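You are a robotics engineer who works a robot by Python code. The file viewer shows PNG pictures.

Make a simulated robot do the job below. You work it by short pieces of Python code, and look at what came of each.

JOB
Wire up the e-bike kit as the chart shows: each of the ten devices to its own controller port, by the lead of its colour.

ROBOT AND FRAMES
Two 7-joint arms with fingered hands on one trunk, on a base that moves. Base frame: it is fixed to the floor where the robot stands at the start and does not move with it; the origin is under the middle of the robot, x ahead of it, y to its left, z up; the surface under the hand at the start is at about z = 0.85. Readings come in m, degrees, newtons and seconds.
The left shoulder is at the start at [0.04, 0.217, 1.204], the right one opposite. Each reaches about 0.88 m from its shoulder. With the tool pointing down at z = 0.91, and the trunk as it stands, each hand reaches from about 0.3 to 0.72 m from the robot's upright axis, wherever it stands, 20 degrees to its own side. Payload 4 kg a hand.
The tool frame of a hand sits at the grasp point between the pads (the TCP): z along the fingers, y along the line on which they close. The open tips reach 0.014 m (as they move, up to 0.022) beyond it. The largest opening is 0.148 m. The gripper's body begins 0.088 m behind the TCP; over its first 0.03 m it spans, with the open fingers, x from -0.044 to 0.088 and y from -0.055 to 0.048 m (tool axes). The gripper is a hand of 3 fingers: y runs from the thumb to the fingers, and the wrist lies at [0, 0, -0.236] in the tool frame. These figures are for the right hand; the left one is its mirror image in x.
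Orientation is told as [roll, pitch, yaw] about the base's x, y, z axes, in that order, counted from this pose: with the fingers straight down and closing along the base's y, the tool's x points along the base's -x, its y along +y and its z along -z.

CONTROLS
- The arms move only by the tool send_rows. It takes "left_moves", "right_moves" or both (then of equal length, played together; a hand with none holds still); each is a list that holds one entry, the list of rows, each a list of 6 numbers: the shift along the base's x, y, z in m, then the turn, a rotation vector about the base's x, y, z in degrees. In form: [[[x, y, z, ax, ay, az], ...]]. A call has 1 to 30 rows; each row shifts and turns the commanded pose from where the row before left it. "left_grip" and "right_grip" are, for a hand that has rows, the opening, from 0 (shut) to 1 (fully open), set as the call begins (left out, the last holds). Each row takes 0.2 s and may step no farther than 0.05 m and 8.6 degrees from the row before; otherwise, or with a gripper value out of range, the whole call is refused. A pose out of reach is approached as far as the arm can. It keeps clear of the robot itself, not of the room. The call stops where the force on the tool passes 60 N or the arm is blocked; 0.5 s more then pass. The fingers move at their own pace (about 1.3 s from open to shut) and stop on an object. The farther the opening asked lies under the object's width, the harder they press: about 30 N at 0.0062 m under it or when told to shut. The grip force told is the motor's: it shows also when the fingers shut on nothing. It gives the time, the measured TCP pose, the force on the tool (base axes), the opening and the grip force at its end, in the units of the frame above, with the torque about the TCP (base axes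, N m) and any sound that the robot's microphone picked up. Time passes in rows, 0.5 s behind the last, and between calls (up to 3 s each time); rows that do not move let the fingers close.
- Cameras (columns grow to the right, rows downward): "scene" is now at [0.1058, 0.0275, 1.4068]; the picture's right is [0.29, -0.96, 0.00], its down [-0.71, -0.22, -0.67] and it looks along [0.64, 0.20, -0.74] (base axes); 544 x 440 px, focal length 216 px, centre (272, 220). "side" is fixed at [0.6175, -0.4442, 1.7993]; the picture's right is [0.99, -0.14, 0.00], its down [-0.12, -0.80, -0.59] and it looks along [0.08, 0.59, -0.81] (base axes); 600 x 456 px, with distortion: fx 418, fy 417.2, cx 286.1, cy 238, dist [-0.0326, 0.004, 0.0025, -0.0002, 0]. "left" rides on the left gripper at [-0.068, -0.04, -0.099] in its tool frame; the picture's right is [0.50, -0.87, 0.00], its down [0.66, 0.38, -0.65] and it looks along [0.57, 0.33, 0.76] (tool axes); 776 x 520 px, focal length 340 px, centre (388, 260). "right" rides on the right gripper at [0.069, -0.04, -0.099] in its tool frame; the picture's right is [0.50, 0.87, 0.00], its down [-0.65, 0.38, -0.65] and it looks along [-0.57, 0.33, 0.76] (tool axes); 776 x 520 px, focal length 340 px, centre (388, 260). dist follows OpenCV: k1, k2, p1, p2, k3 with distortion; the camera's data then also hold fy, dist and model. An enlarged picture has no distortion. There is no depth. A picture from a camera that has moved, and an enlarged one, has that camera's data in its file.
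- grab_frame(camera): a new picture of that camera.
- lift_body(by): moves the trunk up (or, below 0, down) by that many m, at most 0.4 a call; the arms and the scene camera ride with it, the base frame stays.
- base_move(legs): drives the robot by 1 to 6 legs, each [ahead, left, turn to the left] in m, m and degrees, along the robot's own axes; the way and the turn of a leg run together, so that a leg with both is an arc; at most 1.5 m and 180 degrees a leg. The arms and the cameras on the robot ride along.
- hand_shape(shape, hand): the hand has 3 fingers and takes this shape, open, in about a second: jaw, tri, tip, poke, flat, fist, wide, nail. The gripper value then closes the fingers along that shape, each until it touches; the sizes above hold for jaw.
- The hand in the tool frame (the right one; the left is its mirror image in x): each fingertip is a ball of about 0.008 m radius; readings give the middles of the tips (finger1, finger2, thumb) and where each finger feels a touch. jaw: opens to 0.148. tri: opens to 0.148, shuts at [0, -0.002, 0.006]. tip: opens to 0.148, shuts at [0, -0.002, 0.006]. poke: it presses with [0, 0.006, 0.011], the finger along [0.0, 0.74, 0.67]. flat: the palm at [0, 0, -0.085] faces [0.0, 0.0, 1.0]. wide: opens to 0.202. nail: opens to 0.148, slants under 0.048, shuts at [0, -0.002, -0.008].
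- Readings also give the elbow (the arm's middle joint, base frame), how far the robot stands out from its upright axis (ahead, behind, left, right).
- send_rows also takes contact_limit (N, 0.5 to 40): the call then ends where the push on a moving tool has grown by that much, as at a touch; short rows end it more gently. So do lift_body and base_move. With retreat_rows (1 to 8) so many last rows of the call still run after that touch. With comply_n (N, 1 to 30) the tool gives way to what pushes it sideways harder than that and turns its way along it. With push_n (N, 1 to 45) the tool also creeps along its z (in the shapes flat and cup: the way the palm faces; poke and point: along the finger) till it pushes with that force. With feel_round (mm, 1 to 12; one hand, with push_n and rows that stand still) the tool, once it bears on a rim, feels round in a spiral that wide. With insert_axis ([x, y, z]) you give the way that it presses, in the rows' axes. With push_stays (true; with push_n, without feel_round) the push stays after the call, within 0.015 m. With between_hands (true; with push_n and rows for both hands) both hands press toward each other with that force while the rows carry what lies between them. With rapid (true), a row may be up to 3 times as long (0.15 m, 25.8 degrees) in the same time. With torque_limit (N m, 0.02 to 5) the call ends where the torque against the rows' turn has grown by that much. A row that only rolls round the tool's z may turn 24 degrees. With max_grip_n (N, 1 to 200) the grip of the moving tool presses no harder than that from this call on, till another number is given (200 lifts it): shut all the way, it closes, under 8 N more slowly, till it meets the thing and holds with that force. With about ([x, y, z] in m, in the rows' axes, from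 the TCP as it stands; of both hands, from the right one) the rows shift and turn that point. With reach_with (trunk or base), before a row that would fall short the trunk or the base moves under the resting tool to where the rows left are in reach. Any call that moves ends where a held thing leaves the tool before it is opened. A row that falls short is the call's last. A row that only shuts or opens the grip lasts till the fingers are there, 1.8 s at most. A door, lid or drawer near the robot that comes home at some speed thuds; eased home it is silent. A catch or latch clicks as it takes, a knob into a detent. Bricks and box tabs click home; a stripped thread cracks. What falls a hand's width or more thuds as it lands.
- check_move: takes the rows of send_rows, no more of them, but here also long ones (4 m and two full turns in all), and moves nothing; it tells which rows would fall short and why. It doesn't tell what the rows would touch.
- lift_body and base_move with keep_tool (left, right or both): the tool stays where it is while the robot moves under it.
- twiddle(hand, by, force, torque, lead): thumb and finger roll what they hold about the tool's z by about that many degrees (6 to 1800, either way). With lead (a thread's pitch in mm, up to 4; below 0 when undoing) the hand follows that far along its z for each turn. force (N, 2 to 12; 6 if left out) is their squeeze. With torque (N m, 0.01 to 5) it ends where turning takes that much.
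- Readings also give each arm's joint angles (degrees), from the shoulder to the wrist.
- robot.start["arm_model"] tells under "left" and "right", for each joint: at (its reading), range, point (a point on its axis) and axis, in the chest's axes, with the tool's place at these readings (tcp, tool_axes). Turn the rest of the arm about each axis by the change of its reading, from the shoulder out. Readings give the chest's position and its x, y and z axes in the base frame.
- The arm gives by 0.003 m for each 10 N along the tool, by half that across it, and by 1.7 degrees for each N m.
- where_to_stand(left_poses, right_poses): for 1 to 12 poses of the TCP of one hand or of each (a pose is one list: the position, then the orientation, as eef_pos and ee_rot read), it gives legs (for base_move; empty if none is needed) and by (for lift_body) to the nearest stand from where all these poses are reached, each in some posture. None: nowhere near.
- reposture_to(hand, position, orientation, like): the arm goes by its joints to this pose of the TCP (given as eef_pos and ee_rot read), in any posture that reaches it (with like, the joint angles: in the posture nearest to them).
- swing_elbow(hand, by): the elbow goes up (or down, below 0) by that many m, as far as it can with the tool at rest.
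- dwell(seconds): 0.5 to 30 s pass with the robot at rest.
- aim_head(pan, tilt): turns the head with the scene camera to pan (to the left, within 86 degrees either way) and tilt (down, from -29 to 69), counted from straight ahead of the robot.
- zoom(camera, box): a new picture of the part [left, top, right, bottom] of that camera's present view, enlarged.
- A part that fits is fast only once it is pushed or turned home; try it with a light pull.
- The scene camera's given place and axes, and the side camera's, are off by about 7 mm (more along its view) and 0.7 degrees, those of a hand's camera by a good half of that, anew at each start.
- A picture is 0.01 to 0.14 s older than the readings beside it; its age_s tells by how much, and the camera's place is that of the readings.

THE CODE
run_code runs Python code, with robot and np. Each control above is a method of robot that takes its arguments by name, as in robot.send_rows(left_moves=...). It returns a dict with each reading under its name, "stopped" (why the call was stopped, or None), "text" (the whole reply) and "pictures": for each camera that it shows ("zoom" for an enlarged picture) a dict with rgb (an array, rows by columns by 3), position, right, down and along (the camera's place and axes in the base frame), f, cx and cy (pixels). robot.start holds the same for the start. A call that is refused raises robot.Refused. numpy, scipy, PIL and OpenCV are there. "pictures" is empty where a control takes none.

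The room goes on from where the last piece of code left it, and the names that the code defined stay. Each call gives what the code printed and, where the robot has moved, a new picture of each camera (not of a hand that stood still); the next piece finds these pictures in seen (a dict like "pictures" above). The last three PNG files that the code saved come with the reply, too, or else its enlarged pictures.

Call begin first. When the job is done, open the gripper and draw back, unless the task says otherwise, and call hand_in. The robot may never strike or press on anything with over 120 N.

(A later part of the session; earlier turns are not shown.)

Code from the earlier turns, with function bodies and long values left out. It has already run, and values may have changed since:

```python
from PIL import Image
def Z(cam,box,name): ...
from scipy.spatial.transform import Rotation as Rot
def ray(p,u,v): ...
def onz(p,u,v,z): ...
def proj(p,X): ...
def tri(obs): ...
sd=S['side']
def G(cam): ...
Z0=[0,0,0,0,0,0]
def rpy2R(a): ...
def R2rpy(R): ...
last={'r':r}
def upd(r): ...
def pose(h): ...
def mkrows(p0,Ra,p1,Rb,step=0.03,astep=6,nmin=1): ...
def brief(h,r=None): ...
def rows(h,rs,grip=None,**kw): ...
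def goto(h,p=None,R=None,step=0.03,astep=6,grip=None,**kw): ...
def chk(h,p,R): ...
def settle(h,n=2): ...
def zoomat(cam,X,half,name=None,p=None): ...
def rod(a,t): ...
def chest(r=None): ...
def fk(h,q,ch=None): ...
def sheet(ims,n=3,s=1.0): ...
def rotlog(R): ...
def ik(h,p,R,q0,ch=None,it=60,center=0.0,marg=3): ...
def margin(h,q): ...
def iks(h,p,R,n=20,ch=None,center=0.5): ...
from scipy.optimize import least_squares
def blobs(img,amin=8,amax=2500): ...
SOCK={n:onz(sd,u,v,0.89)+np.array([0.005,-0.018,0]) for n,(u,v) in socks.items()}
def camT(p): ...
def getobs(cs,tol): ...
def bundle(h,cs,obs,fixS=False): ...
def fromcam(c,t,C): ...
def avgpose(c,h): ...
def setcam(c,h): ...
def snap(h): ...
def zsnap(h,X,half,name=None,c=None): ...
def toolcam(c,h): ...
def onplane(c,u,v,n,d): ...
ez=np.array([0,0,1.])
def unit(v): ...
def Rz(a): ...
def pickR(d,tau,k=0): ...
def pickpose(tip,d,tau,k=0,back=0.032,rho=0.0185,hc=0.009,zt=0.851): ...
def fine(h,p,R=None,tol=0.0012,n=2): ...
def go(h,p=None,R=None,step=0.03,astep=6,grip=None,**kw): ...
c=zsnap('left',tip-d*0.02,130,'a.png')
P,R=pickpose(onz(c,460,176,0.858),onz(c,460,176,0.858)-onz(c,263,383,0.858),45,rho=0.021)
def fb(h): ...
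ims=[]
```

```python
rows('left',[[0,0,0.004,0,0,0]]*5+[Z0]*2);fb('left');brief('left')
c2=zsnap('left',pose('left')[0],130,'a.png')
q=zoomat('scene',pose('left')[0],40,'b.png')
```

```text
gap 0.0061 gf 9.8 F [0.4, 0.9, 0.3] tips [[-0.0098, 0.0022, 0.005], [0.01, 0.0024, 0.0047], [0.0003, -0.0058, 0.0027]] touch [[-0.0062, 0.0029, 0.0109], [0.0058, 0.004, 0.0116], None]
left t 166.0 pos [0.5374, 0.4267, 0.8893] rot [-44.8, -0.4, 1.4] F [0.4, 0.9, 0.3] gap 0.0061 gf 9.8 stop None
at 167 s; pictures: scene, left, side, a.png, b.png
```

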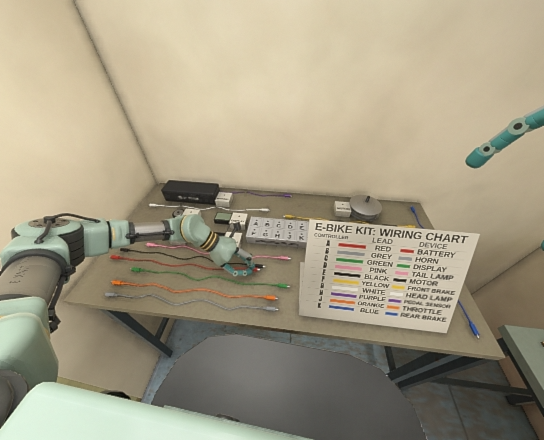

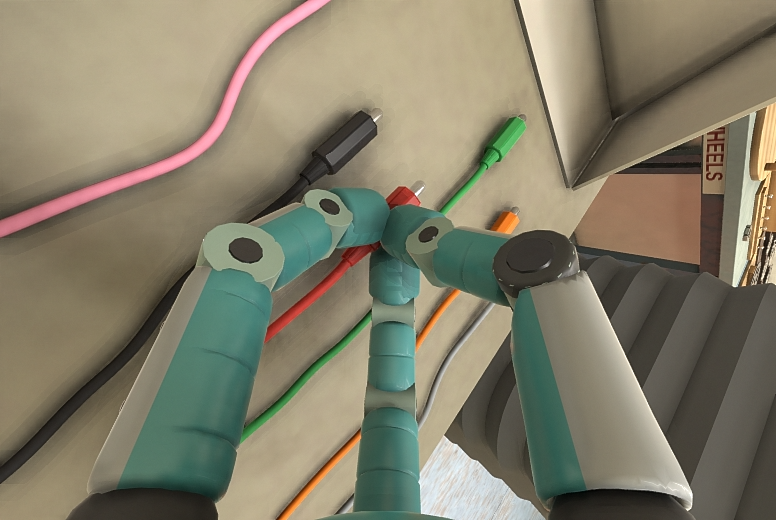

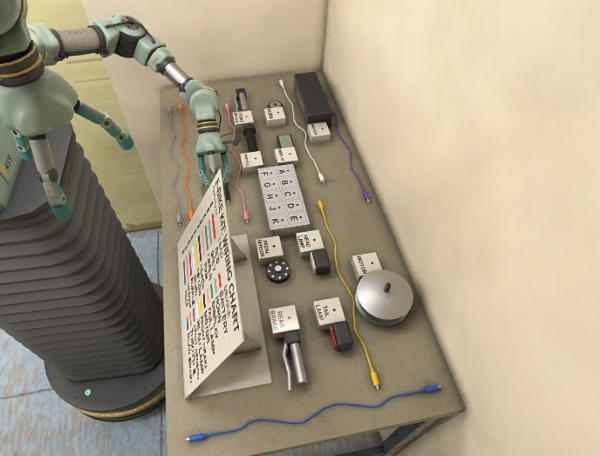

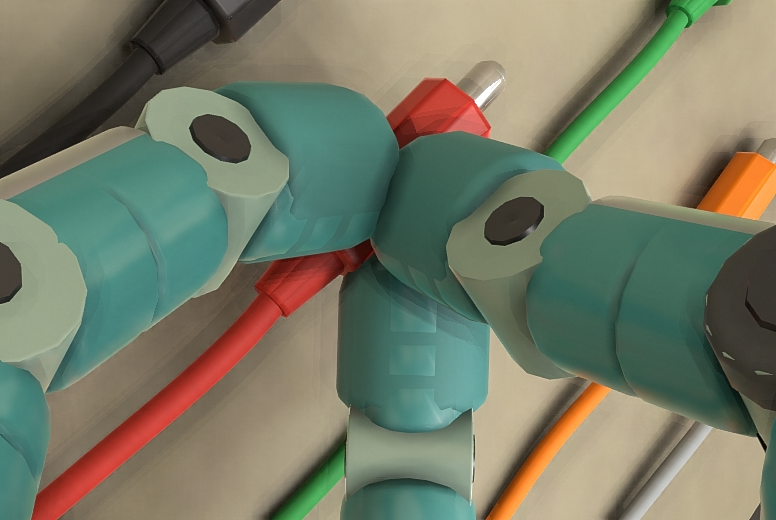

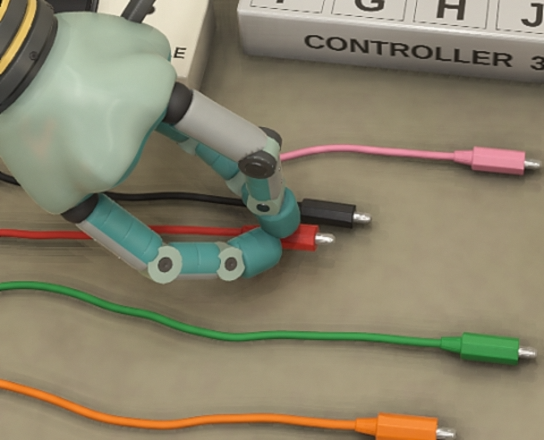

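```python
def slerp(Ra,Rb,s): return Rot.from_rotvec(s*rotlog(Rb@Ra.T)).as_matrix()@Ra
def simpath(h,wps,q0=None,start=None,ch=None,step=0.03,astep=8):
    q=np.array(last['r'][h+'_joint angles'] if q0 is None else q0,float);P0,Ra=start or pose(h);qs=[];em=0
    for P1,Rb in wps:
        n=int(max(1,np.ceil(np.linalg.norm(P1-P0)/step),np.ceil(np.degrees(np.linalg.norm(rotlog(Rb@Ra.T)))/astep)))
        for i in range(1,n+1):
            q,e=ik(h,P0+(P1-P0)*i/n,slerp(Ra,Rb,i/n),q,ch,it=12,center=0.1);em=max(em,e);qs.append(q)
        P0,Ra=P1,Rb
    return np.array(qs),em
def insR(a_t,az):
    # a_t: plug direction in tool frame ; az: azimuth (deg) from the plug toward the wrist
    a=unit(a_t);w=unit(np.array([0,0,-1.])+a*a[2]);n=np.cross(a,w)
    A=-ez;W=np.array([np.cos(np.radians(az)),np.sin(np.radians(az)),0]);N=np.cross(A,W)
    return np.array([A,W,N]).T@np.array([a,w,n])
a_t=unit([0,-1,1])
P0,Ra=pose('left')
for az in [90,120,150,180,210,240]:
    Ri=insR(a_t,az);Pi=SOCK['A']+[0,0,0.04]
    qs,em=simpath('left',[(P0+[0,0,0.1],Ra),(Pi+[0,0,0.05],Ri),(Pi,Ri)])
    print(az,R2rpy(Ri),round(em,4),qs[-1].round(0),min(margin('left',q).min() for q in qs).round(0))
    for q in iks('left',Pi,Ri,n=10): print('     ',q.round(0),margin('left',q).min().round(0),fk('left',q)[2][3])
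```

```text
90 [ 45.   0. 180.] 0.0661 [ 74.  21. -92.  25. -63.  83.  55.] 11.0
120 [  45.    0. -150.] 0.154 [  85.   20. -144.   41. -151.  -47.  -85.] 3.0
      [ 54.  16. -18.  40.  89. -84. -43.] 38.0 [0.3938 0.5796 1.1175]
      [ 73.  -8. 100.  40. 110.  94.  44.] 15.0 [0.4402 0.4707 1.1944]
      [ 67.  27. -78.  40. -77.  57.  97.] 38.0 [0.4065 0.6277 1.1767]
      [  85.   20. -144.   41. -151.  -47.  -86.] 3.0 [0.4365 0.6004 1.248 ]
150 [  45.   -0. -120.] 0.0001 [  83.   31. -119.   71. -119.   16. -147.] 18.0
      [  85.   30. -124.   71. -121.   13. -141.] 23.0 [0.4172 0.6523 1.2588]
      [ 48.  28. -47.  71.  67. -57.  12.] 51.0 [0.3541 0.6414 1.0979]
      [  92.   24. -144.   71.  161.    5.  -44.] 3.0 [0.4339 0.6207 1.2949]
      [ 50. -20.  52.  71. 146.  92.  84.] 3.0 [0.3722 0.3875 1.0932]
180 [ 45.  -0. -90.] 0.0001 [  81.   26. -115.   78. -161.   52. -104.] 3.0
      [  81.   26. -115.   78. -161.   52. -104.] 3.0 [0.4253 0.6264 1.2382]
      [ 45.  20. -46.  78.  37. -75.  62.] 43.0 [0.3538 0.5972 1.0718]
210 [ 45.   0. -60.] 0.0001 [  86.   10. -128.   66. -150.   71.  -85.] 14.0
      [ 44.   3. -33.  66.  15. -95.  87.] 26.0 [0.3649 0.4915 1.0606]
      [  46.    6.  -40.   66.  142.   96. -146.] 22.0 [0.3719 0.5063 1.0692]
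240 [ 45.   0. -30.] 0.0001 [  76.  -10. -127.   20. -134.   85.  -98.] 13.0
      [ 63. -13. -24.  19.  -3. -93. 117.] 10.0 [0.4164 0.393  1.1669]
      [  76.  -10. -125.   20. -136.   86.  -98.] 13.0 [0.431  0.4034 1.1989]
      [  62.  -20.   20.   19.   83.   85. -120.] 3.0 [0.4119 0.3771 1.1685]
at 167 s; pictures: none, as the robot has not moved
```

```python
rows('left',[[0,0,0.01,0,0,0]]*8+[Z0]*2);fb('left')
Ri=insR(a_t,190)
Pm=np.array([0.66,0.45,1.0])
print(chk('left',Pm,Ri)['text'])
go('left',Pm,Ri,step=0.015,astep=5);brief('left');fb('left');print(last['r']['left_joint angles'])
c2=zsnap('left',pose('left')[0],130,'a.png')
q=zoomat('side',pose('left')[0],60,'b.png')
```

```text
gap 0.0061 gf 10.1 F [0.3, 0.0, -1.5] tips [[-0.0098, 0.0022, 0.005], [0.01, 0.0024, 0.0047], [0.0003, -0.0058, 0.0027]] touch [[-0.0056, 0.003, 0.0115], [0.0055, 0.0038, 0.0113], None]
every row is in reach
left fingertips at the last pose, as now bent (base frame): [[0.668, 0.441, 0.999], [0.664, 0.461, 0.999], [0.659, 0.45, 0.995]]
left t 175.8 pos [0.6599, 0.4488, 1.0006] rot [45.3, 0.0, -79.9] F [-0.6, -0.7, -0.4] gap 0.0061 gf 10.4 stop None
  gap 0.0061 gf 10.4 F [-0.6, -0.7, -0.4] tips [[-0.0098, 0.0022, 0.005], [0.01, 0.0024, 0.0047], [0.0003, -0.0058, 0.0027]] touch [[-0.0064, 0.0025, 0.0106], [0.0069, 0.003, 0.0115], None]
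[104.0, 21.7, -139.2, 108.8, -164.8, 71.8, -73.2]
at 176 s; pictures: scene, left, side, a.png, b.png
```

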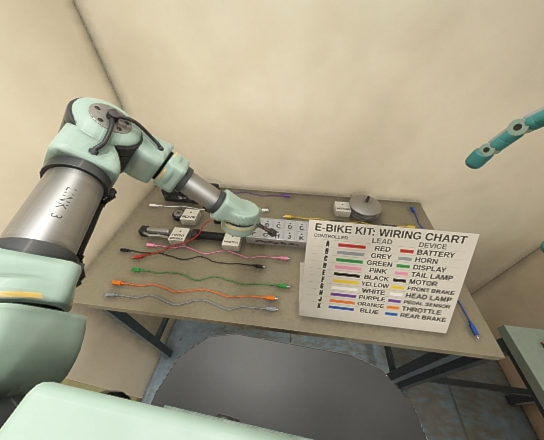

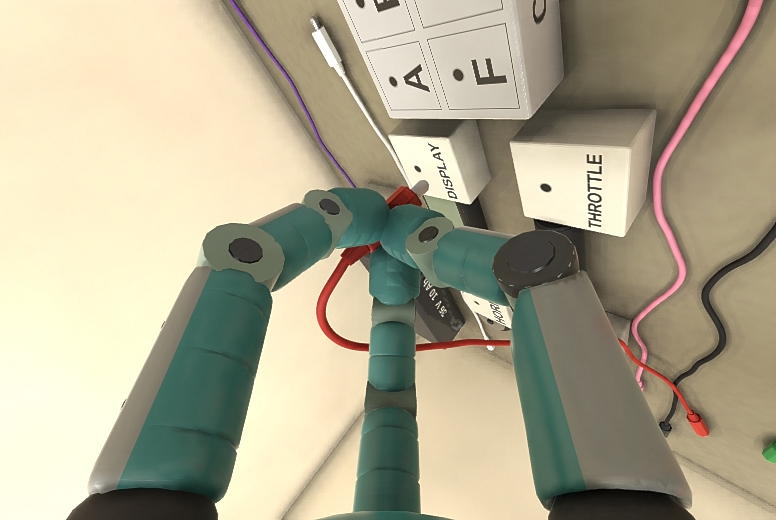

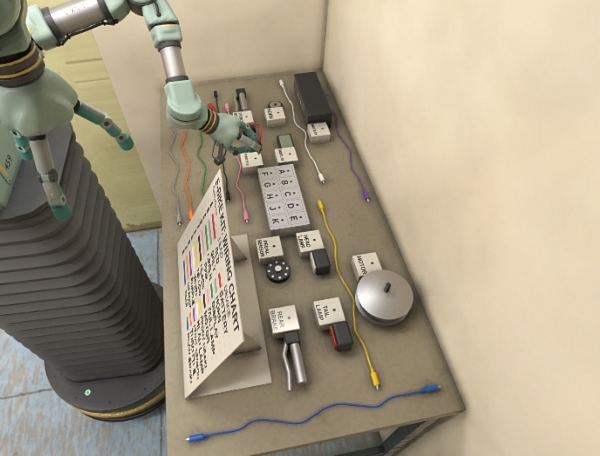

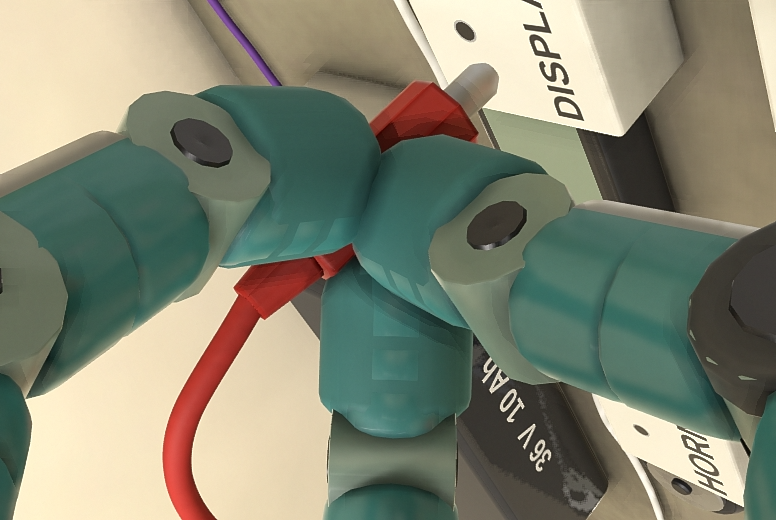

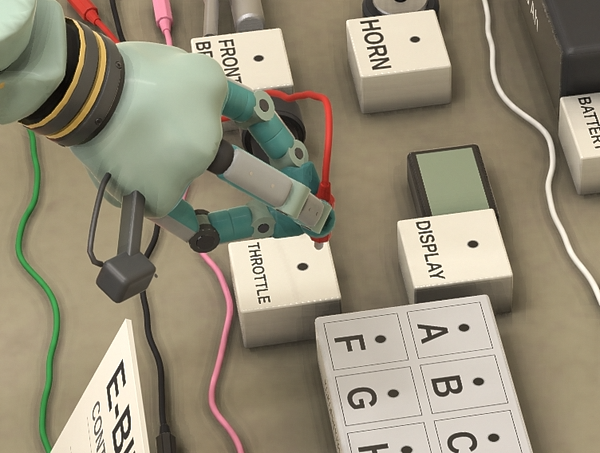

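```python
def plugfit(c,h,tipuv,reluv,x0=0.0):
    t=toolcam(c,h)
    A=onplane(t,*tipuv,np.array([1.,0,0]),x0);B=onplane(t,*reluv,np.array([1.,0,0]),x0)
    print('tip',A,'rel',B,'len',np.linalg.norm(A-B).round(4),'theta',np.degrees(np.arctan2(-(A-B)[1],(A-B)[2])).round(1))
    return A,unit(A-B)
tp,ax=plugfit(c2,'left',(495,71),(249,303))
P0,Ra=pose('left')
print(proj(q,P0+Ra@tp),proj(q,P0+Ra@(tp-0.048*ax)))
print([ (n,proj(q,SOCK[n])) for n in ['A','F','throttle','display','horn','B','G']])
print(proj(c2,SOCK['display']),proj(c2,SOCK['horn']))
```

```text
tip [ 0.     -0.0189  0.0333] rel [0.     0.0203 0.0049] len 0.0484 theta 54.1
[324.1211 275.6401] [332.3337 210.6135]
[('A', array([468.6125, 351.5655])), ('F', array([385.2782, 362.3488])), ('throttle', array([308.1596, 289.6996])), ('display', array([478.2599, 268.1167])), ('horn', array([422.1297,  64.3824])), ('B', array([482.6461, 405.1884])), ('G', array([397.6063, 416.7366]))]
[465.5706  33.7224] [641.4761 429.2139]
at 176 s; pictures: none, as the robot has not moved
```

```python
def inspose(S,tp,ax,az,hgt):
    R=insR(ax,az);return np.array(S)+[0,0,hgt]-R@tp,R
Pi,Ri=inspose(SOCK['A'],tp,ax,192,0.015)
print(Pi,R2rpy(Ri),chk('left',Pi,Ri)['text'])
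go('left',Pi+[0,0,0.04],Ri,step=0.015,astep=4)
go('left',Pi,Ri,step=0.01);fine('left',Pi,Ri,tol=0.0007);brief('left');fb('left');print(last['r']['left_joint angles'])
c2=zsnap('left',pose('left')[0]+pose('left')[1]@(tp-0.01*ax),130,'a.png')
q=zoomat('side',SOCK['A'],50,'b.png')
print(proj(c2,SOCK['A']))
```

```text
[0.7401 0.4453 0.941 ] [ 54.1123   0.     -78.    ] left hand would fall short: row 1 (row 1: joint 3, 5 at its end (1 is at the shoulder); short by 0.049 m and 5.0 degrees; another posture of the arm reaches the last pose; with reach_with the robot looks for a place from which the rows are in reach)
left fingertips at the last pose, as now bent (base frame): [[0.748, 0.437, 0.939], [0.744, 0.456, 0.939], [0.74, 0.445, 0.934]]
left t 182.5 pos [0.7449, 0.4437, 0.9572] rot [52.7, 0.7, -77.3] F [-0.2, 0.1, -1.0] gap 0.0061 gf 9.8 stop None
  gap 0.0061 gf 9.8 F [-0.2, 0.1, -1.0] tips [[-0.0098, 0.0022, 0.005], [0.01, 0.0024, 0.0047], [0.0003, -0.0058, 0.0027]] touch [[-0.006, 0.0026, 0.011], [0.0063, 0.0025, 0.0116], None]
[97.1, 10.5, -146.6, 86.0, -164.6, 62.4, -63.4]
[598.8826  92.2725]
at 183 s; pictures: scene, left, side, a.png, b.png
```

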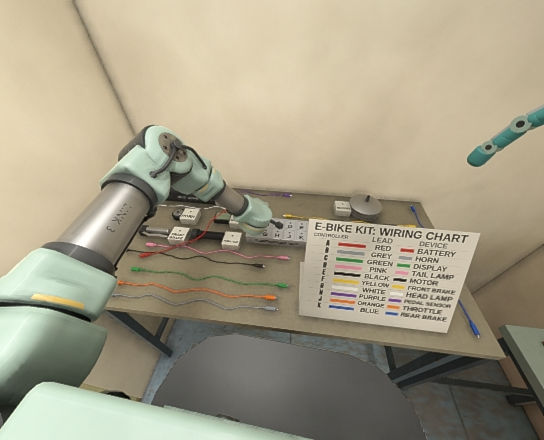

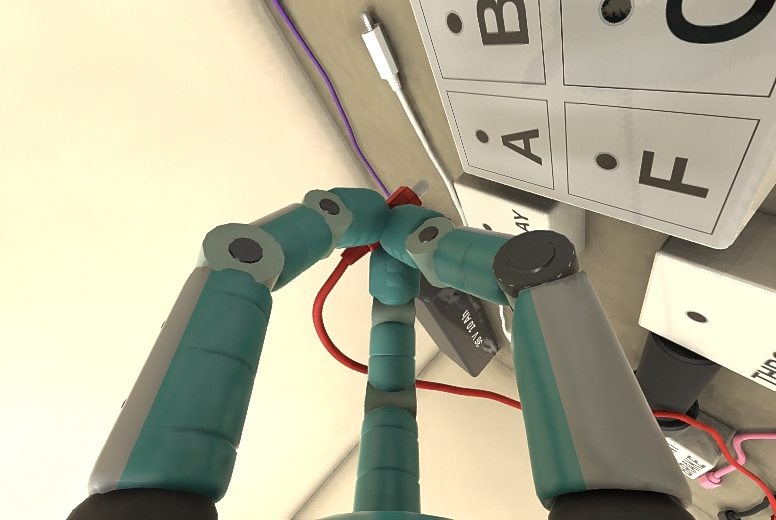

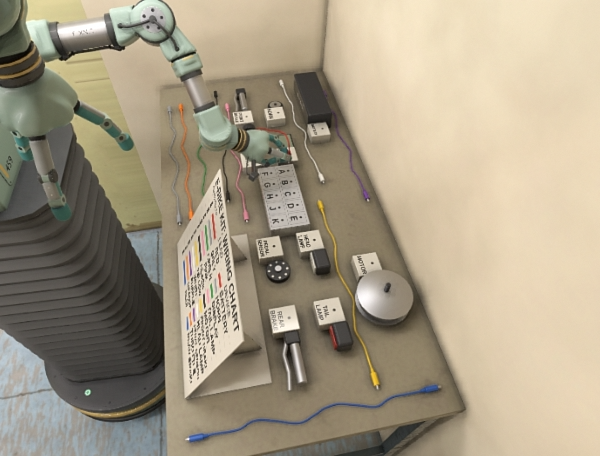

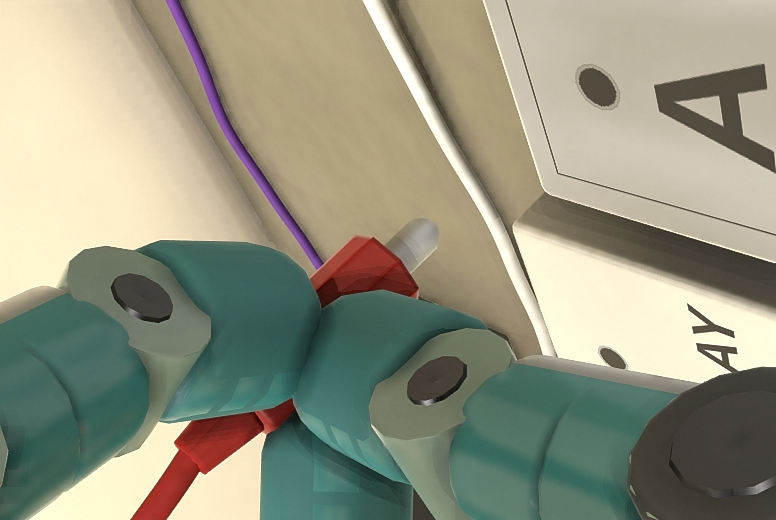

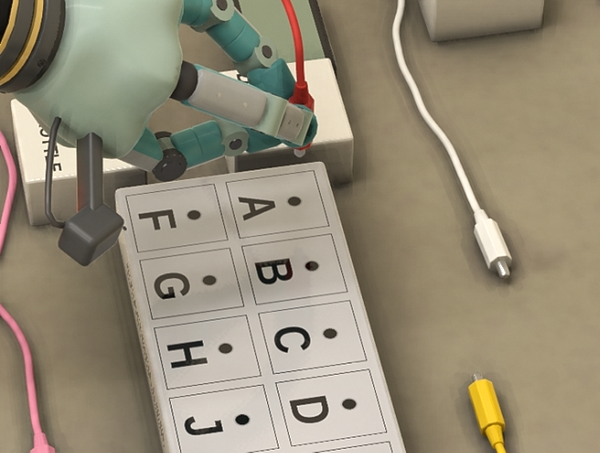

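```python
tp,ax=plugfit(c2,'left',(435,225),(188,457))
def chest_at(dz=0,dx=0,dy=0,dh=0):
    c,C=chest();b=np.array(last['r']['robot x, y, heading'][:2]+[0]);Q=Rz(dh)
    return b+Q@(c-b)+[dx,dy,dz],Q@C
for az in [170,180,190,200,210]:
  for dz in [0,-0.08,-0.16,-0.22]:
    Pi,Ri=inspose(SOCK['A'],tp,ax,az,-0.01)
    q,e=ik('left',Pi,Ri,last['r']['left_joint angles'],chest_at(dz),center=0.5,it=100)
    print(az,dz,q.round(0),round(e,4),margin('left',q).min().round(0),fk('left',q,chest_at(dz))[2][3])
```

```text
tip [ 0.     -0.0189  0.0337] rel [0.     0.0206 0.0053] len 0.0486 theta 54.3
170 0 [  66.   38.  -94.   79. -161.   37. -124.] 0.0526 3.0 [0.3707 0.6932 1.1777]
170 -0.08 [  74.   42.  -92.   91. -161.   53. -129.] 0.0537 3.0 [0.3717 0.7142 1.1437]
170 -0.16 [  94.   38. -113.   98. -161.   53. -111.] 0.0072 3.0 [0.3968 0.6947 1.156 ]
170 -0.22 [  97.   41. -106.  101. -156.   59. -120.] 0.0 8.0 [0.3889 0.7047 1.1117]
180 0 [  92.   14. -144.   77. -161.   44.  -72.] 0.0456 3.0 [0.4523 0.56   1.2925]
180 -0.08 [ 103.   18. -144.   89. -161.   48.  -73.] 0.0309 3.0 [0.4431 0.5831 1.2781]
180 -0.16 [ 115.   19. -144.   98. -161.   48.  -67.] 0.0518 3.0 [0.4213 0.5899 1.2723]
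180 -0.22 [ 102.   35. -114.  102. -161.   69. -108.] 0.0001 3.0 [0.4055 0.6735 1.1388]
190 0 [  91.   10. -144.   77. -161.   57.  -68.] 0.0299 3.0 [0.4558 0.5356 1.2841]
190 -0.08 [ 101.   13. -144.   89. -161.   61.  -69.] 0.0163 3.0 [0.4501 0.5561 1.2715]
190 -0.16 [ 109.   19. -139.   98. -161.   66.  -76.] 0.0002 3.0 [0.4335 0.5888 1.2361]
190 -0.22 [ 107.   27. -121.  100. -160.   76.  -97.] 0.0 4.0 [0.4204 0.6322 1.1668]
200 0 [  89.    7. -144.   75. -161.   67.  -65.] 0.0095 3.0 [0.457  0.514  1.2732]
200 -0.08 [  99.   11. -142.   87. -161.   72.  -69.] 0.0 3.0 [0.4545 0.5382 1.2564]
200 -0.16 [ 104.   18. -130.   93. -160.   81.  -84.] 0.0 4.0 [0.4426 0.5782 1.2085]
200 -0.22 [ 110.   19. -128.   95. -154.   81.  -89.] 0.0 10.0 [0.4308 0.5845 1.1896]
210 0 [  85.    6. -137.   70. -161.   78.  -71.] 0.0 3.0 [0.4547 0.5039 1.249 ]
210 -0.08 [  95.    9. -135.   81. -158.   82.  -76.] 0.0 6.0 [0.4576 0.5221 1.2345]
210 -0.16 [ 105.   10. -133.   87. -152.   84.  -81.] 0.0 12.0 [0.4493 0.5335 1.2166]
210 -0.22 [ 111.   12. -132.   89. -147.   85.  -85.] 0.0 15.0 [0.4374 0.5403 1.1978]
at 183 s; pictures: none, as the robot has not moved
```

```python
go('left',pose('left')[0]+[0,0,0.03],step=0.01)
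r=upd(robot.lift_body(by=-0.18,keep_tool='both'));print(r['stopped']);brief('left');brief('right');fb('left');print(r['left_joint angles'],r['right_joint angles'],r['chest position'])
qa=robot.zoom(camera='side',box=[230,100,350,191])['pictures']['zoom']
qb=robot.zoom(camera='side',box=[235,160,355,251])['pictures']['zoom']
qc=robot.zoom(camera='side',box=[255,225,395,331])['pictures']['zoom']
Image.fromarray(sheet([qa['rgb'],qb['rgb'],qc['rgb']],3)).save('a.png')
for q in [qa,qb,qc]: print(blobs(q['rgb'],20).round(1).tolist(),q['rgb'].shape)
```

```text
None
left t 189.2 pos [0.7426, 0.4435, 0.9872] rot [52.7, 0.6, -77.3] F [0.4, 0.4, 0.3] gap 0.0061 gf 9.8 stop None
right t 189.2 pos [0.376, 0.0253, 1.3759] rot [0.0, 0.1, -0.2] F [0.2, 1.0, -0.9] gap 0.1481 gf 0.0 stop None
  gap 0.0061 gf 9.8 F [0.4, 0.4, 0.3] tips [[-0.0098, 0.0022, 0.005], [0.01, 0.0024, 0.0047], [0.0003, -0.0058, 0.0027]] touch [[-0.0062, 0.003, 0.0111], [0.0065, 0.0027, 0.011], None]
[117.8, 17.3, -138.2, 97.2, -146.7, 64.8, -83.5] [168.8, 29.8, -129.6, 76.0, -100.5, 158.7, 56.8] [0.0548, 0.2764, 1.148]
[[227.0, 21.6, 14.5], [241.5, 64.0, 9.7], [85.0, 83.0, 9.9], [460.2, 142.8, 10.5], [227.5, 145.5, 13.1], [266.3, 187.4, 11.9], [290.5, 352.6, 11.1], [207.0, 364.1, 11.2], [305.0, 406.5, 11.7], [219.7, 418.4, 11.4]] (453, 600, 3)
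[[265.5, 54.0, 11.5], [181.5, 65.4, 11.1], [280.2, 108.2, 11.5], [194.4, 120.1, 11.5], [295.4, 164.7, 11.3], [207.9, 177.1, 12.1], [311.4, 223.7, 11.9], [221.9, 236.8, 12.1], [328.1, 285.5, 12.1], [236.7, 299.1, 12.0], [395.6, 397.4, 12.9], [195.3, 428.8, 13.0]] (453, 600, 3)
[[254.0, 63.4, 10.8], [81.8, 90.4, 11.2], [500.7, 162.7, 11.7], [338.5, 362.2, 12.4]] (453, 600, 3)
at 189 s; pictures: scene, left, side, a.png
```

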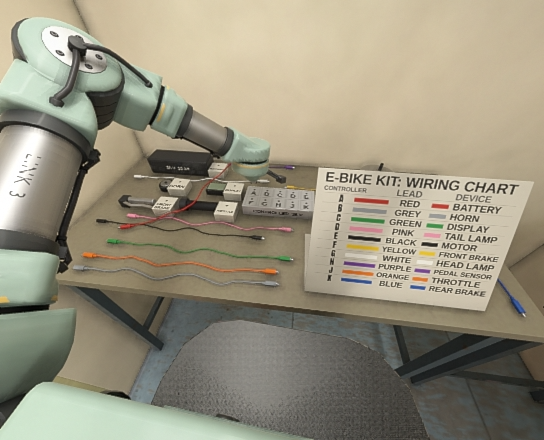

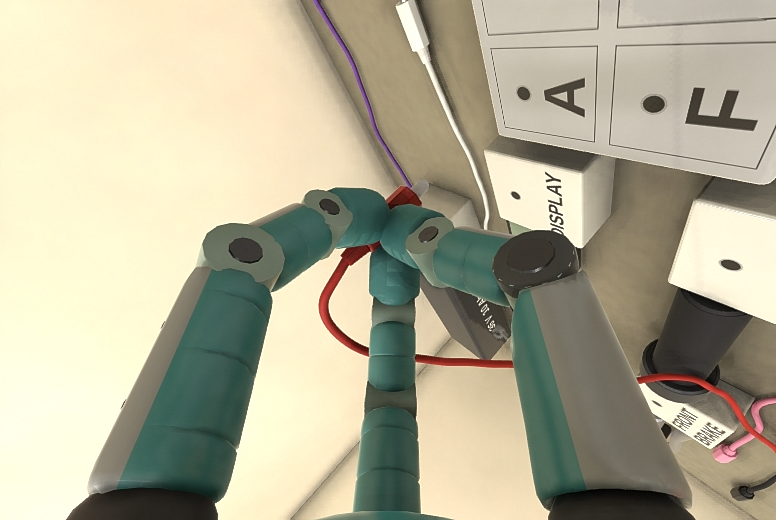

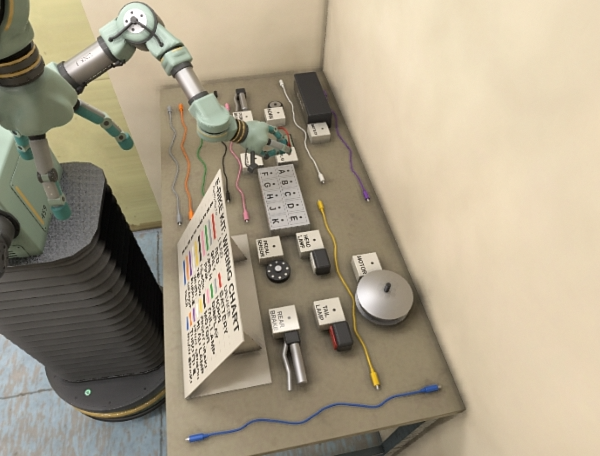

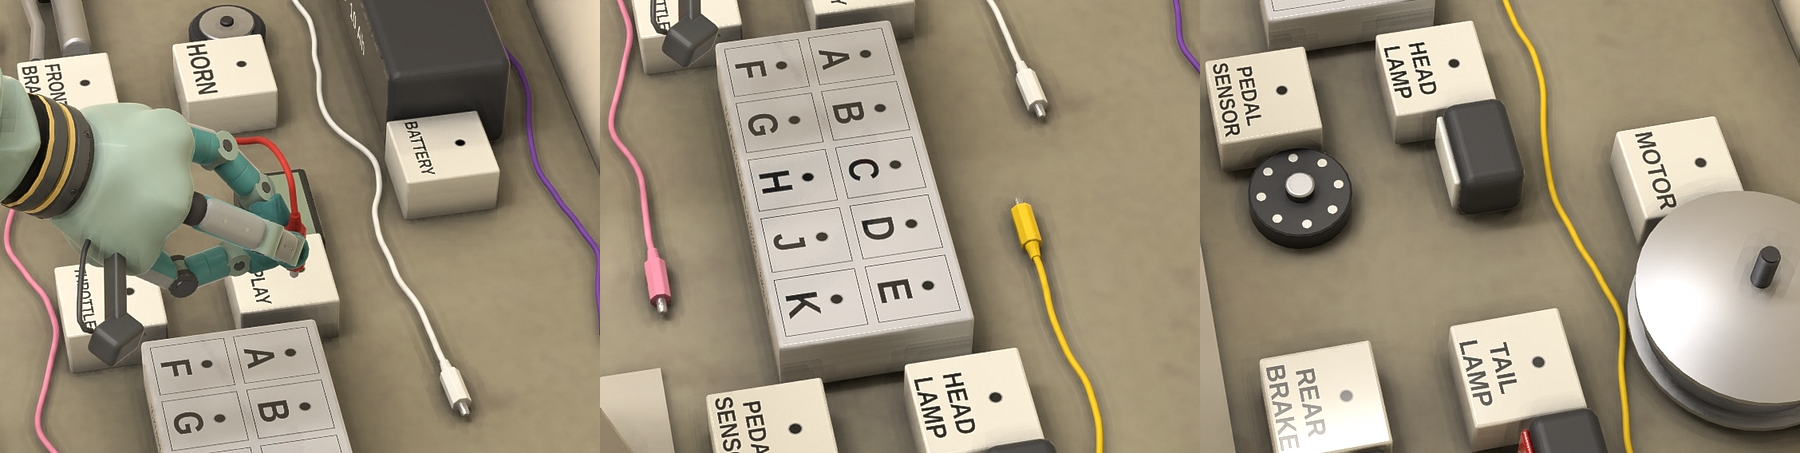

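```python
so=[(qa,'horn',241.5,64.0),(qa,'fbrake',85,83),(qa,'battery',460.2,142.8),(qa,'A',290.5,352.6),(qa,'F',207,364.1)]+[(qb,n,u,v) for n,(u,v) in zip('AFBGCHDJEK',[[265.5, 54.0], [181.5, 65.4], [280.2, 108.2], [194.4, 120.1], [295.4, 164.7], [207.9, 177.1], [311.4, 223.7], [221.9, 236.8], [328.1, 285.5], [236.7, 299.1]])]
SX=np.zeros(6)
def sidefix(q,x=None):
    x=SX if x is None else x
    d=dict(q);Q=Rot.from_rotvec(x[3:]).as_matrix();d['position']=sd['position']+x[:3]
    for k in ['right','down','along']: d[k]=Q@sd[k]
    return d
def res(x): return np.r_[np.ravel([(proj(sidefix(q,x),SOCK[n])-[u,v])/1.0 for q,n,u,v in so]),x[:3]/0.008,x[3:]/0.012]
SX=least_squares(res,np.zeros(6),x_scale=0.01).x;print(SX,res(SX).round(1))
for n,(u,v) in dict(head=(254,63.4),pedal=(81.8,90.4),motor=(500.7,162.7),tail=(338.5,362.2),rbrake=(146,396)).items():
    SOCK[n]=onz(sidefix(qc),u,v,0.8856);print(n,SOCK[n])
sf=sidefix(sd)
for n,(u,v) in dict(TLc=(160,85),TRc=(322,68),BRc=(465,410),BLc=(167,455),chartbaseR=(272,383),chartbaseL=(246,234),chBR=(184,398),chBL=(178,243)).items():
    print(n,onz(sf,u,v,0.851))
print('TL',onz(sf,220,168,1.11),'TR',onz(sf,245,338,1.11))
def safe(h,wps,step=0.015,astep=4,grip=None,**kw):
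    P0,Ra=pose(h);rs=[];cr=[]
    for P1,Rb in wps:
        P1=np.array(P1,float);Rb=Ra if Rb is None else Rb
        rs+=mkrows(P0,Ra,P1,Rb,step,astep);cr+=mkrows(P0,Ra,P1,Rb,0.05,15);P0,Ra=P1,Rb
    t=robot.check_move(**{h+'_moves':[cr[:30]]})['text']
    if not t.startswith('every'): raise Exception(t)
    return rows(h,rs+[Z0]*2,grip,**kw)
Pi,Ri=inspose(SOCK['A'],tp,ax,203,0.008)
safe('left',[(Pi+[0,0,0.03],Ri),(Pi,Ri)],step=0.01);fine('left',Pi,Ri,tol=0.0007);brief('left');fb('left');print(last['r']['left_joint angles'])
c2=zsnap('left',pose('left')[0]+pose('left')[1]@(tp-0.012*ax),130,'a.png')
q=sidefix(zoomat('side',SOCK['A'],50,'b.png'))
print(proj(c2,SOCK['A']),proj(q,SOCK['A']))
```

```text
[-0.0018 -0.0015 -0.0007 -0.0096  0.0031 -0.0066] [ 0.1  0.6 -0.  -0.1  0.1 -0.  -0.1  0.  -0.  -0.2 -0.  -0.2  0.1 -0.2 -0.2 -0.4  0.  -0.2 -0.  -0.1 -0.  -0.   0.1  0.2  0.2  0.5 -0.3 -0.3  0.1  0.6 -0.2
 -0.2 -0.1 -0.8  0.3 -0.6]
head [0.7866 0.187  0.8856]
pedal [0.6766 0.1828 0.8856]
motor [0.9204 0.0919 0.8856]
tail [ 0.7947 -0.023   0.8856]
rbrake [ 0.6845 -0.027   0.8856]
TLc [0.3455 1.0215 0.851 ]
TRc [0.9836 1.0374 0.851 ]
BRc [ 1.0311 -0.284   0.851 ]
BLc [ 0.3934 -0.2755  0.851 ]
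chartbaseR [ 0.6251 -0.1622  0.851 ]
chartbaseL [0.6067 0.2597 0.851 ]
chBR [ 0.4295 -0.166   0.851 ]
chBL [0.4169 0.2574 0.851 ]
TL [0.5673 0.2656 1.11  ] TR [ 0.5863 -0.1561  1.11  ]
left t 193.3 pos [0.7408, 0.4422, 0.9343] rot [54.2, 0.0, -67.0] F [0.6, 0.8, 0.3] gap 0.0061 gf 10.1 stop None
  gap 0.0061 gf 10.1 F [0.6, 0.8, 0.3] tips [[-0.0098, 0.0022, 0.005], [0.01, 0.0024, 0.0047], [0.0003, -0.0058, 0.0027]] touch [[-0.0059, 0.0024, 0.0113], [0.0063, 0.0027, 0.0109], None]
[110.9, 10.7, -140.1, 92.4, -149.8, 74.2, -74.7]
[487.9462 171.4506] [294.5172 201.4705]
at 194 s; pictures: scene, left, side, a.png, b.png
```

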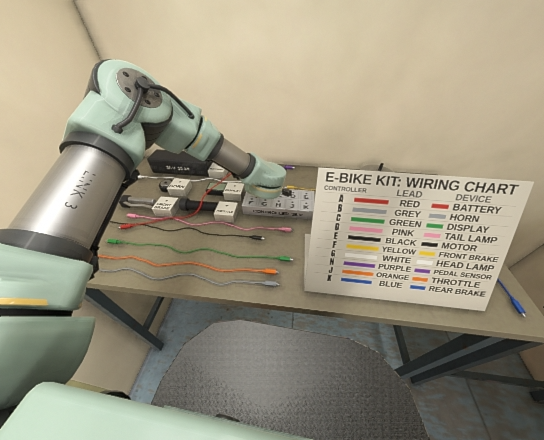

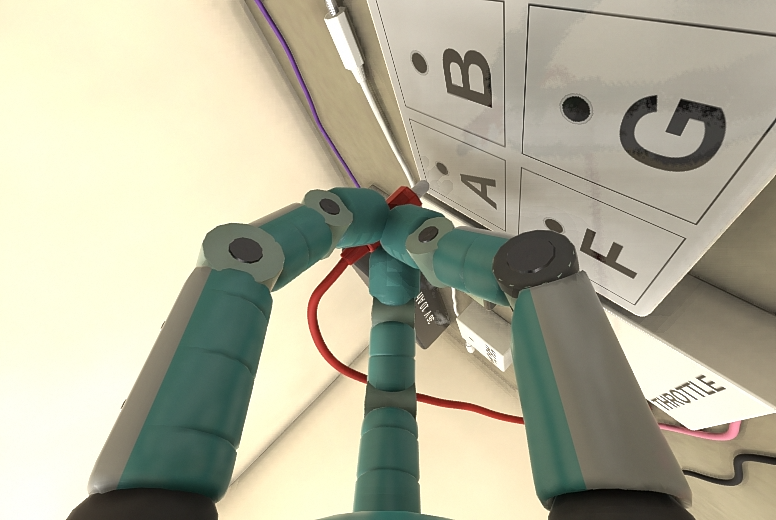

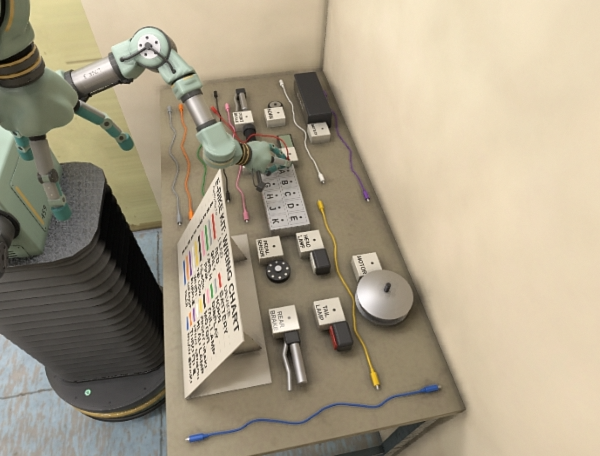

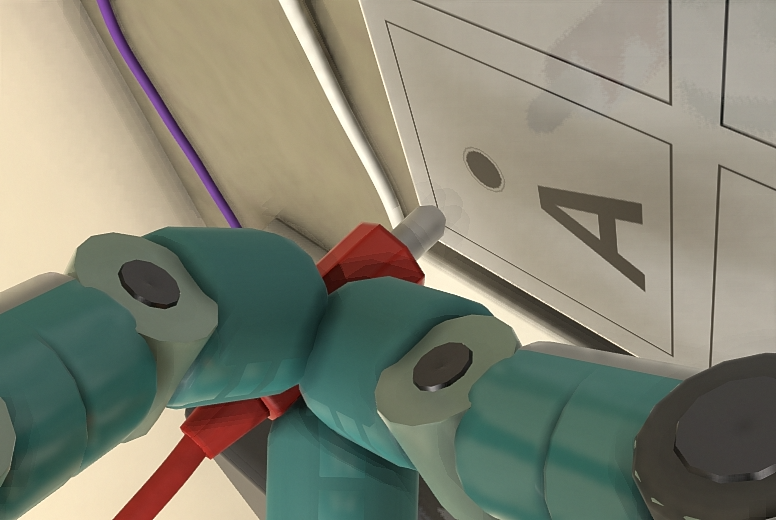

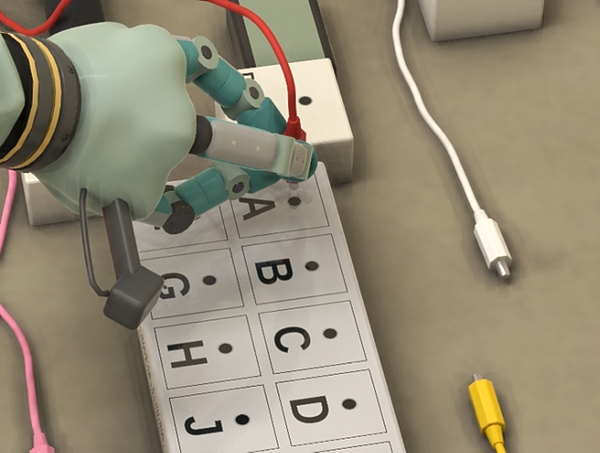

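```python
X,e=tri([(c2,441,212),(q,294,189.5)]);P0,Ra=pose('left');print(X,e,X-SOCK['A'],Ra.T@(X-c2['P']))
print(onz(c2,484,168.5,SOCK['A'][2])-SOCK['A'])
rows('left',[Z0]*4,grip=0,max_grip_n=20);fb('left')
c3=zsnap('left',pose('left')[0]+pose('left')[1]@(tp-0.012*ax),130,'a.png')
q=sidefix(zoomat('side',SOCK['A'],50,'b.png'))
```

```text
[0.755  0.4471 0.9013] [0.0001, 0.0001] [-0.0006 -0.0015  0.0101] [-0.0014 -0.0194  0.0311]
[ 0.0007 -0.0002  0.    ]
  gap 0.0065 gf 19.9 F [0.4, 0.4, 0.1] tips [[-0.0098, 0.0014, 0.0051], [0.0098, 0.0014, 0.0048], [-0.0006, -0.0046, 0.0019]] touch [[-0.0061, 0.0029, 0.0105], [0.0059, 0.0025, 0.0095], None]
at 197 s; pictures: scene, side, a.png, b.png
```

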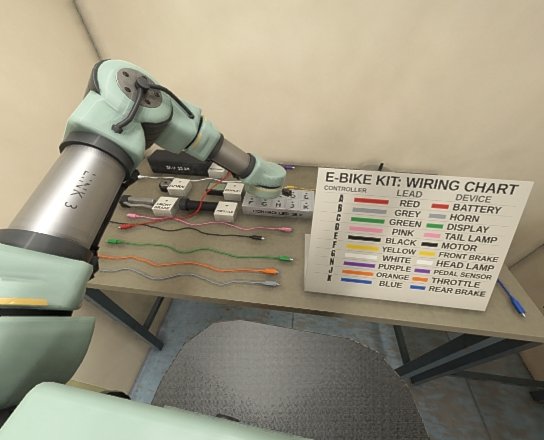

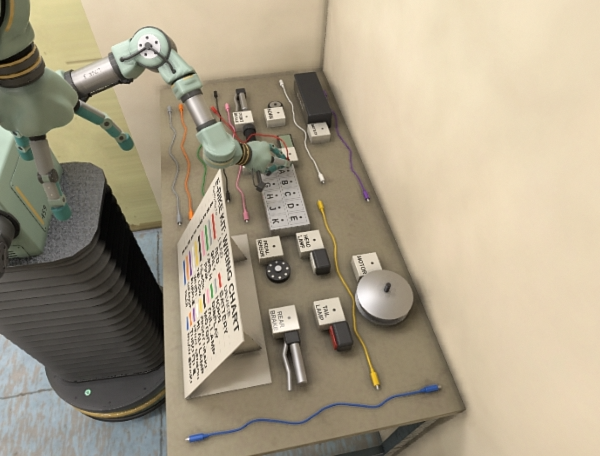

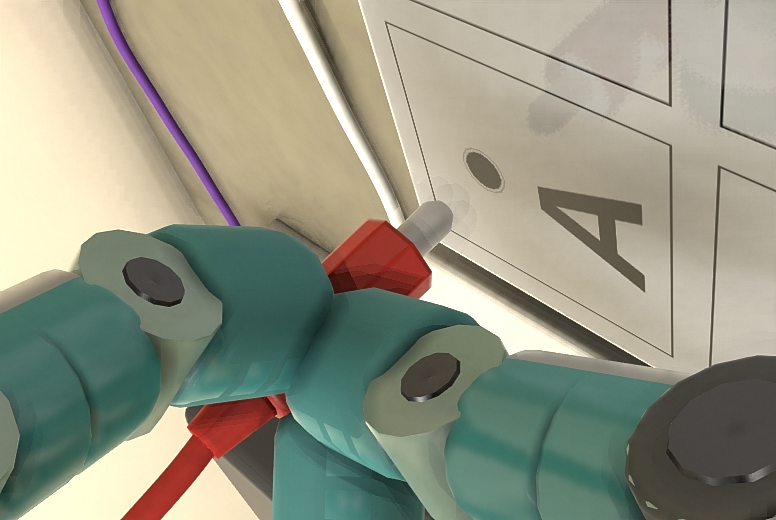

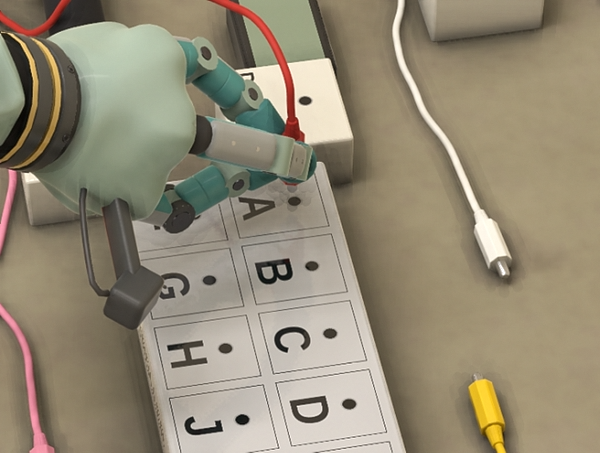

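```python
X,e=tri([(c3,436,218.5),(q,293,185.5)]);print(X,e,X-SOCK['A'],c3['R'].T@(X-c3['P']))
Hh=onz(c3,485,170,SOCK['A'][2]);print(Hh-SOCK['A'])
plugfit(c3,'left',(449,207),(201,440))
err=(Hh+SOCK['A'])/2-X;err[2]=0;print(err)
rows('left',[list(np.r_[err,0,0,0])]+[Z0]*2);brief('left');z0=pose('left')[0][2]
r=rows('left',[[0,0,-0.0015,0,0,0]]*14,contact_limit=4);brief('left');print(z0-pose('left')[0][2]);print(r['text'][:700])
c3=zsnap('left',SOCK['A']+[0,0,0.012],130,'a.png')
q=sidefix(zoomat('side',SOCK['A'],50,'b.png'))
```

```text
[0.755  0.448  0.9025] [0.0005, 0.0005] [-0.0006 -0.0006  0.0114] [-0.0005 -0.0181  0.0305]
[ 0.0005 -0.0002  0.    ]
tip [ 0.     -0.0203  0.0338] rel [0.     0.0195 0.0053] len 0.049 theta 54.3
[0.0009 0.0005 0.    ]
left t 197.3 pos [0.7435, 0.4426, 0.9352] rot [54.2, 0.0, -67.1] F [0.3, 0.3, 0.3] gap 0.0065 gf 20.5 stop None
STOP stopped in row 12 (left hand): the held thing left the tool; the commanded pose is now the measured one
left t 200.2 pos [0.7414, 0.4414, 0.921] rot [54.4, 0.1, -67.0] F [-0.2, -0.9, 1.9] gap 0.0061 gf 19.9 stop stopped in row 12 (left hand): the held thing left the tool; the commanded pose is now the measured one
0.01419999999999999
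time_s: 200.2
left_eef_pos: [0.7414, 0.4414, 0.921]
left_ee_rot: [54.4, 0.1, -67.0]
left_force: [-0.2, -0.9, 1.9]
left_torque: [0.03, -0.04, 0.03]
left_finger_gap: 0.0061
left_gripper_force: 19.9
left_shape: jaw
left_fingertips: [[-0.0098, 0.0014, 0.0051], [0.0102, 0.0019, 0.0051], [-0.0006, -0.0046, 0.0019]]
left_touch: [[-0.0059, 0.0027, 0.0106], [0.0066, 0.0034, 0.0109], -]
left_joint angles: [109.3, 10.3, -140.6, 91.7, -151.3, 74.2, -73.4]
left_elbow: [0.44, 0.5374, 1.2473]
right_eef_pos: [0.3773, 0.0253, 1.3771]
right_ee_rot: [0.0, 0.1, -0.2]
right_force: [-0.5, -0.2, -1.1]
right_torque: [-0.04, 0.03, 0.01]
right_finger_gap: 0.1481
right_gripper_force: 0.0
right_shape: jaw
right_fingert
at 200 s; pictures: scene, left, side, a.png, b.png
```

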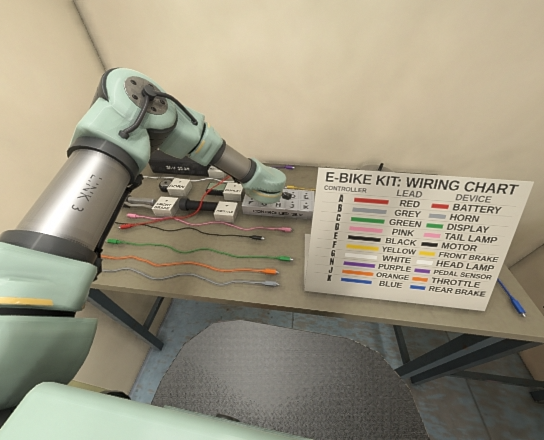

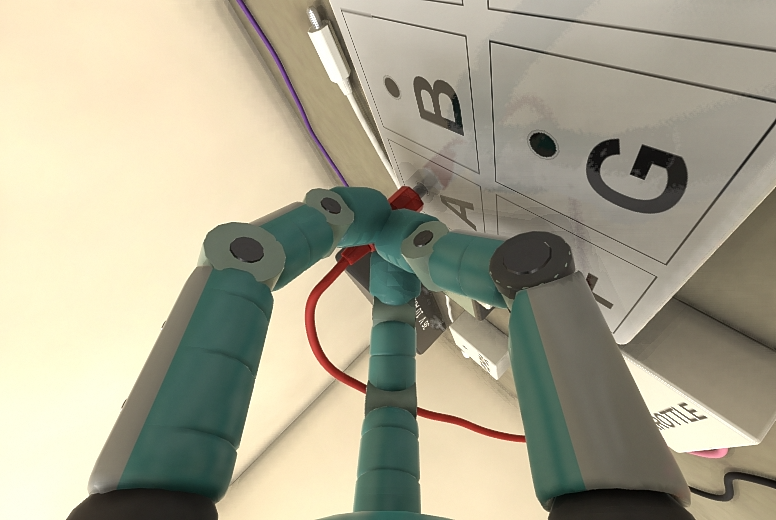

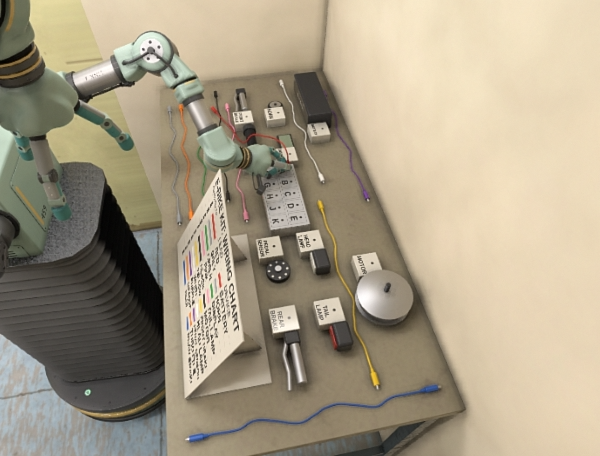

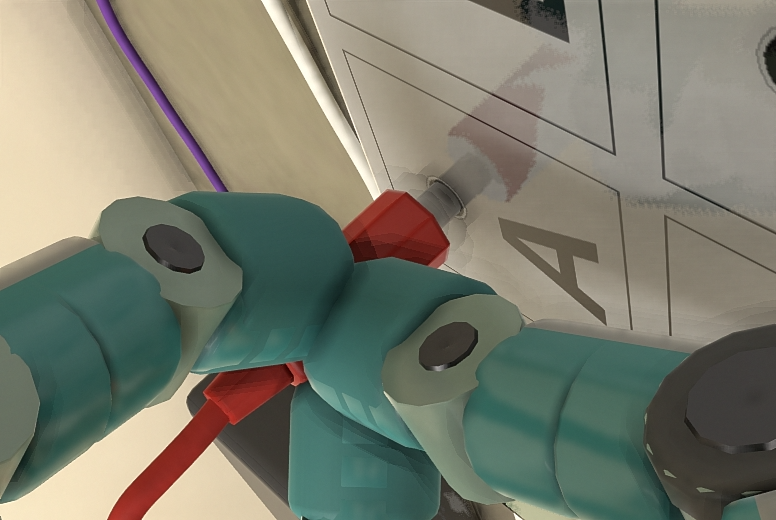

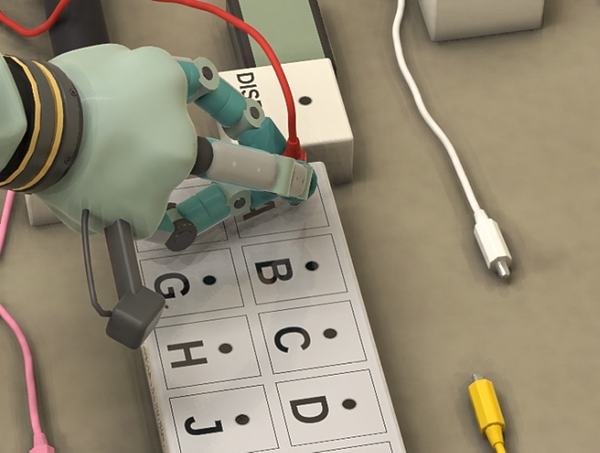

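```python
def snd(r):
    return [l for l in r['text'].split('\n') if any(w in l.lower() for w in ['sound','click','heard','thud','micro'])]
print(snd(r),list(r.keys()))
for i in range(4):
    r=rows('left',[[0,0,-0.001,0,0,0]]*2+[Z0]*2,contact_limit=12);brief('left');print(z0-pose('left')[0][2],r.get('left_mean force'),snd(r))
    if r['stopped'] or r['left_force'][2]>10: break
fb('left')
c3=zsnap('left',SOCK['A']+[0,0,0.012],130,'a.png')
q=sidefix(zoomat('side',SOCK['A'],50,'b.png'))
```

```text
[] ['stopped', 'text', 'time_s', 'left_eef_pos', 'left_ee_rot', 'left_force', 'left_torque', 'left_finger_gap', 'left_gripper_force', 'left_shape', 'left_fingertips', 'left_touch', 'left_joint angles', 'left_elbow', 'right_eef_pos', 'right_ee_rot', 'right_force', 'right_torque', 'right_finger_gap', 'right_gripper_force', 'right_shape', 'right_fingertips', 'right_joint angles', 'right_elbow', "left joints allow a turn about the tool's z of", 'trunk travel left (down, up)', 'robot x, y, heading', 'stands out', 'chest position', 'chest axes', 'head pan, tilt', 'stopped in row 12 (left hand)', 'pictures']
STOP stopped in row 4 (left hand): the held thing left the tool; the commanded pose is now the measured one
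left t 201.8 pos [0.7413, 0.4416, 0.921] rot [54.4, 0.1, -67.0] F [-0.1, 0.1, 1.7] gap 0.0061 gf 20.0 stop stopped in row 4 (left hand): the held thing left the tool; the commanded pose is now the measured one
0.01419999999999999 [0.18, 0.01, 2.6] []
  gap 0.0061 gf 20.0 F [-0.1, 0.1, 1.7] tips [[-0.0098, 0.0014, 0.0051], [0.0102, 0.0019, 0.0051], [0.0002, -0.0027, 0.0024]] touch [[-0.0051, 0.0023, 0.0104], [0.0061, 0.0033, 0.0112], None]
at 202 s; pictures: scene, side, a.png, b.png
```

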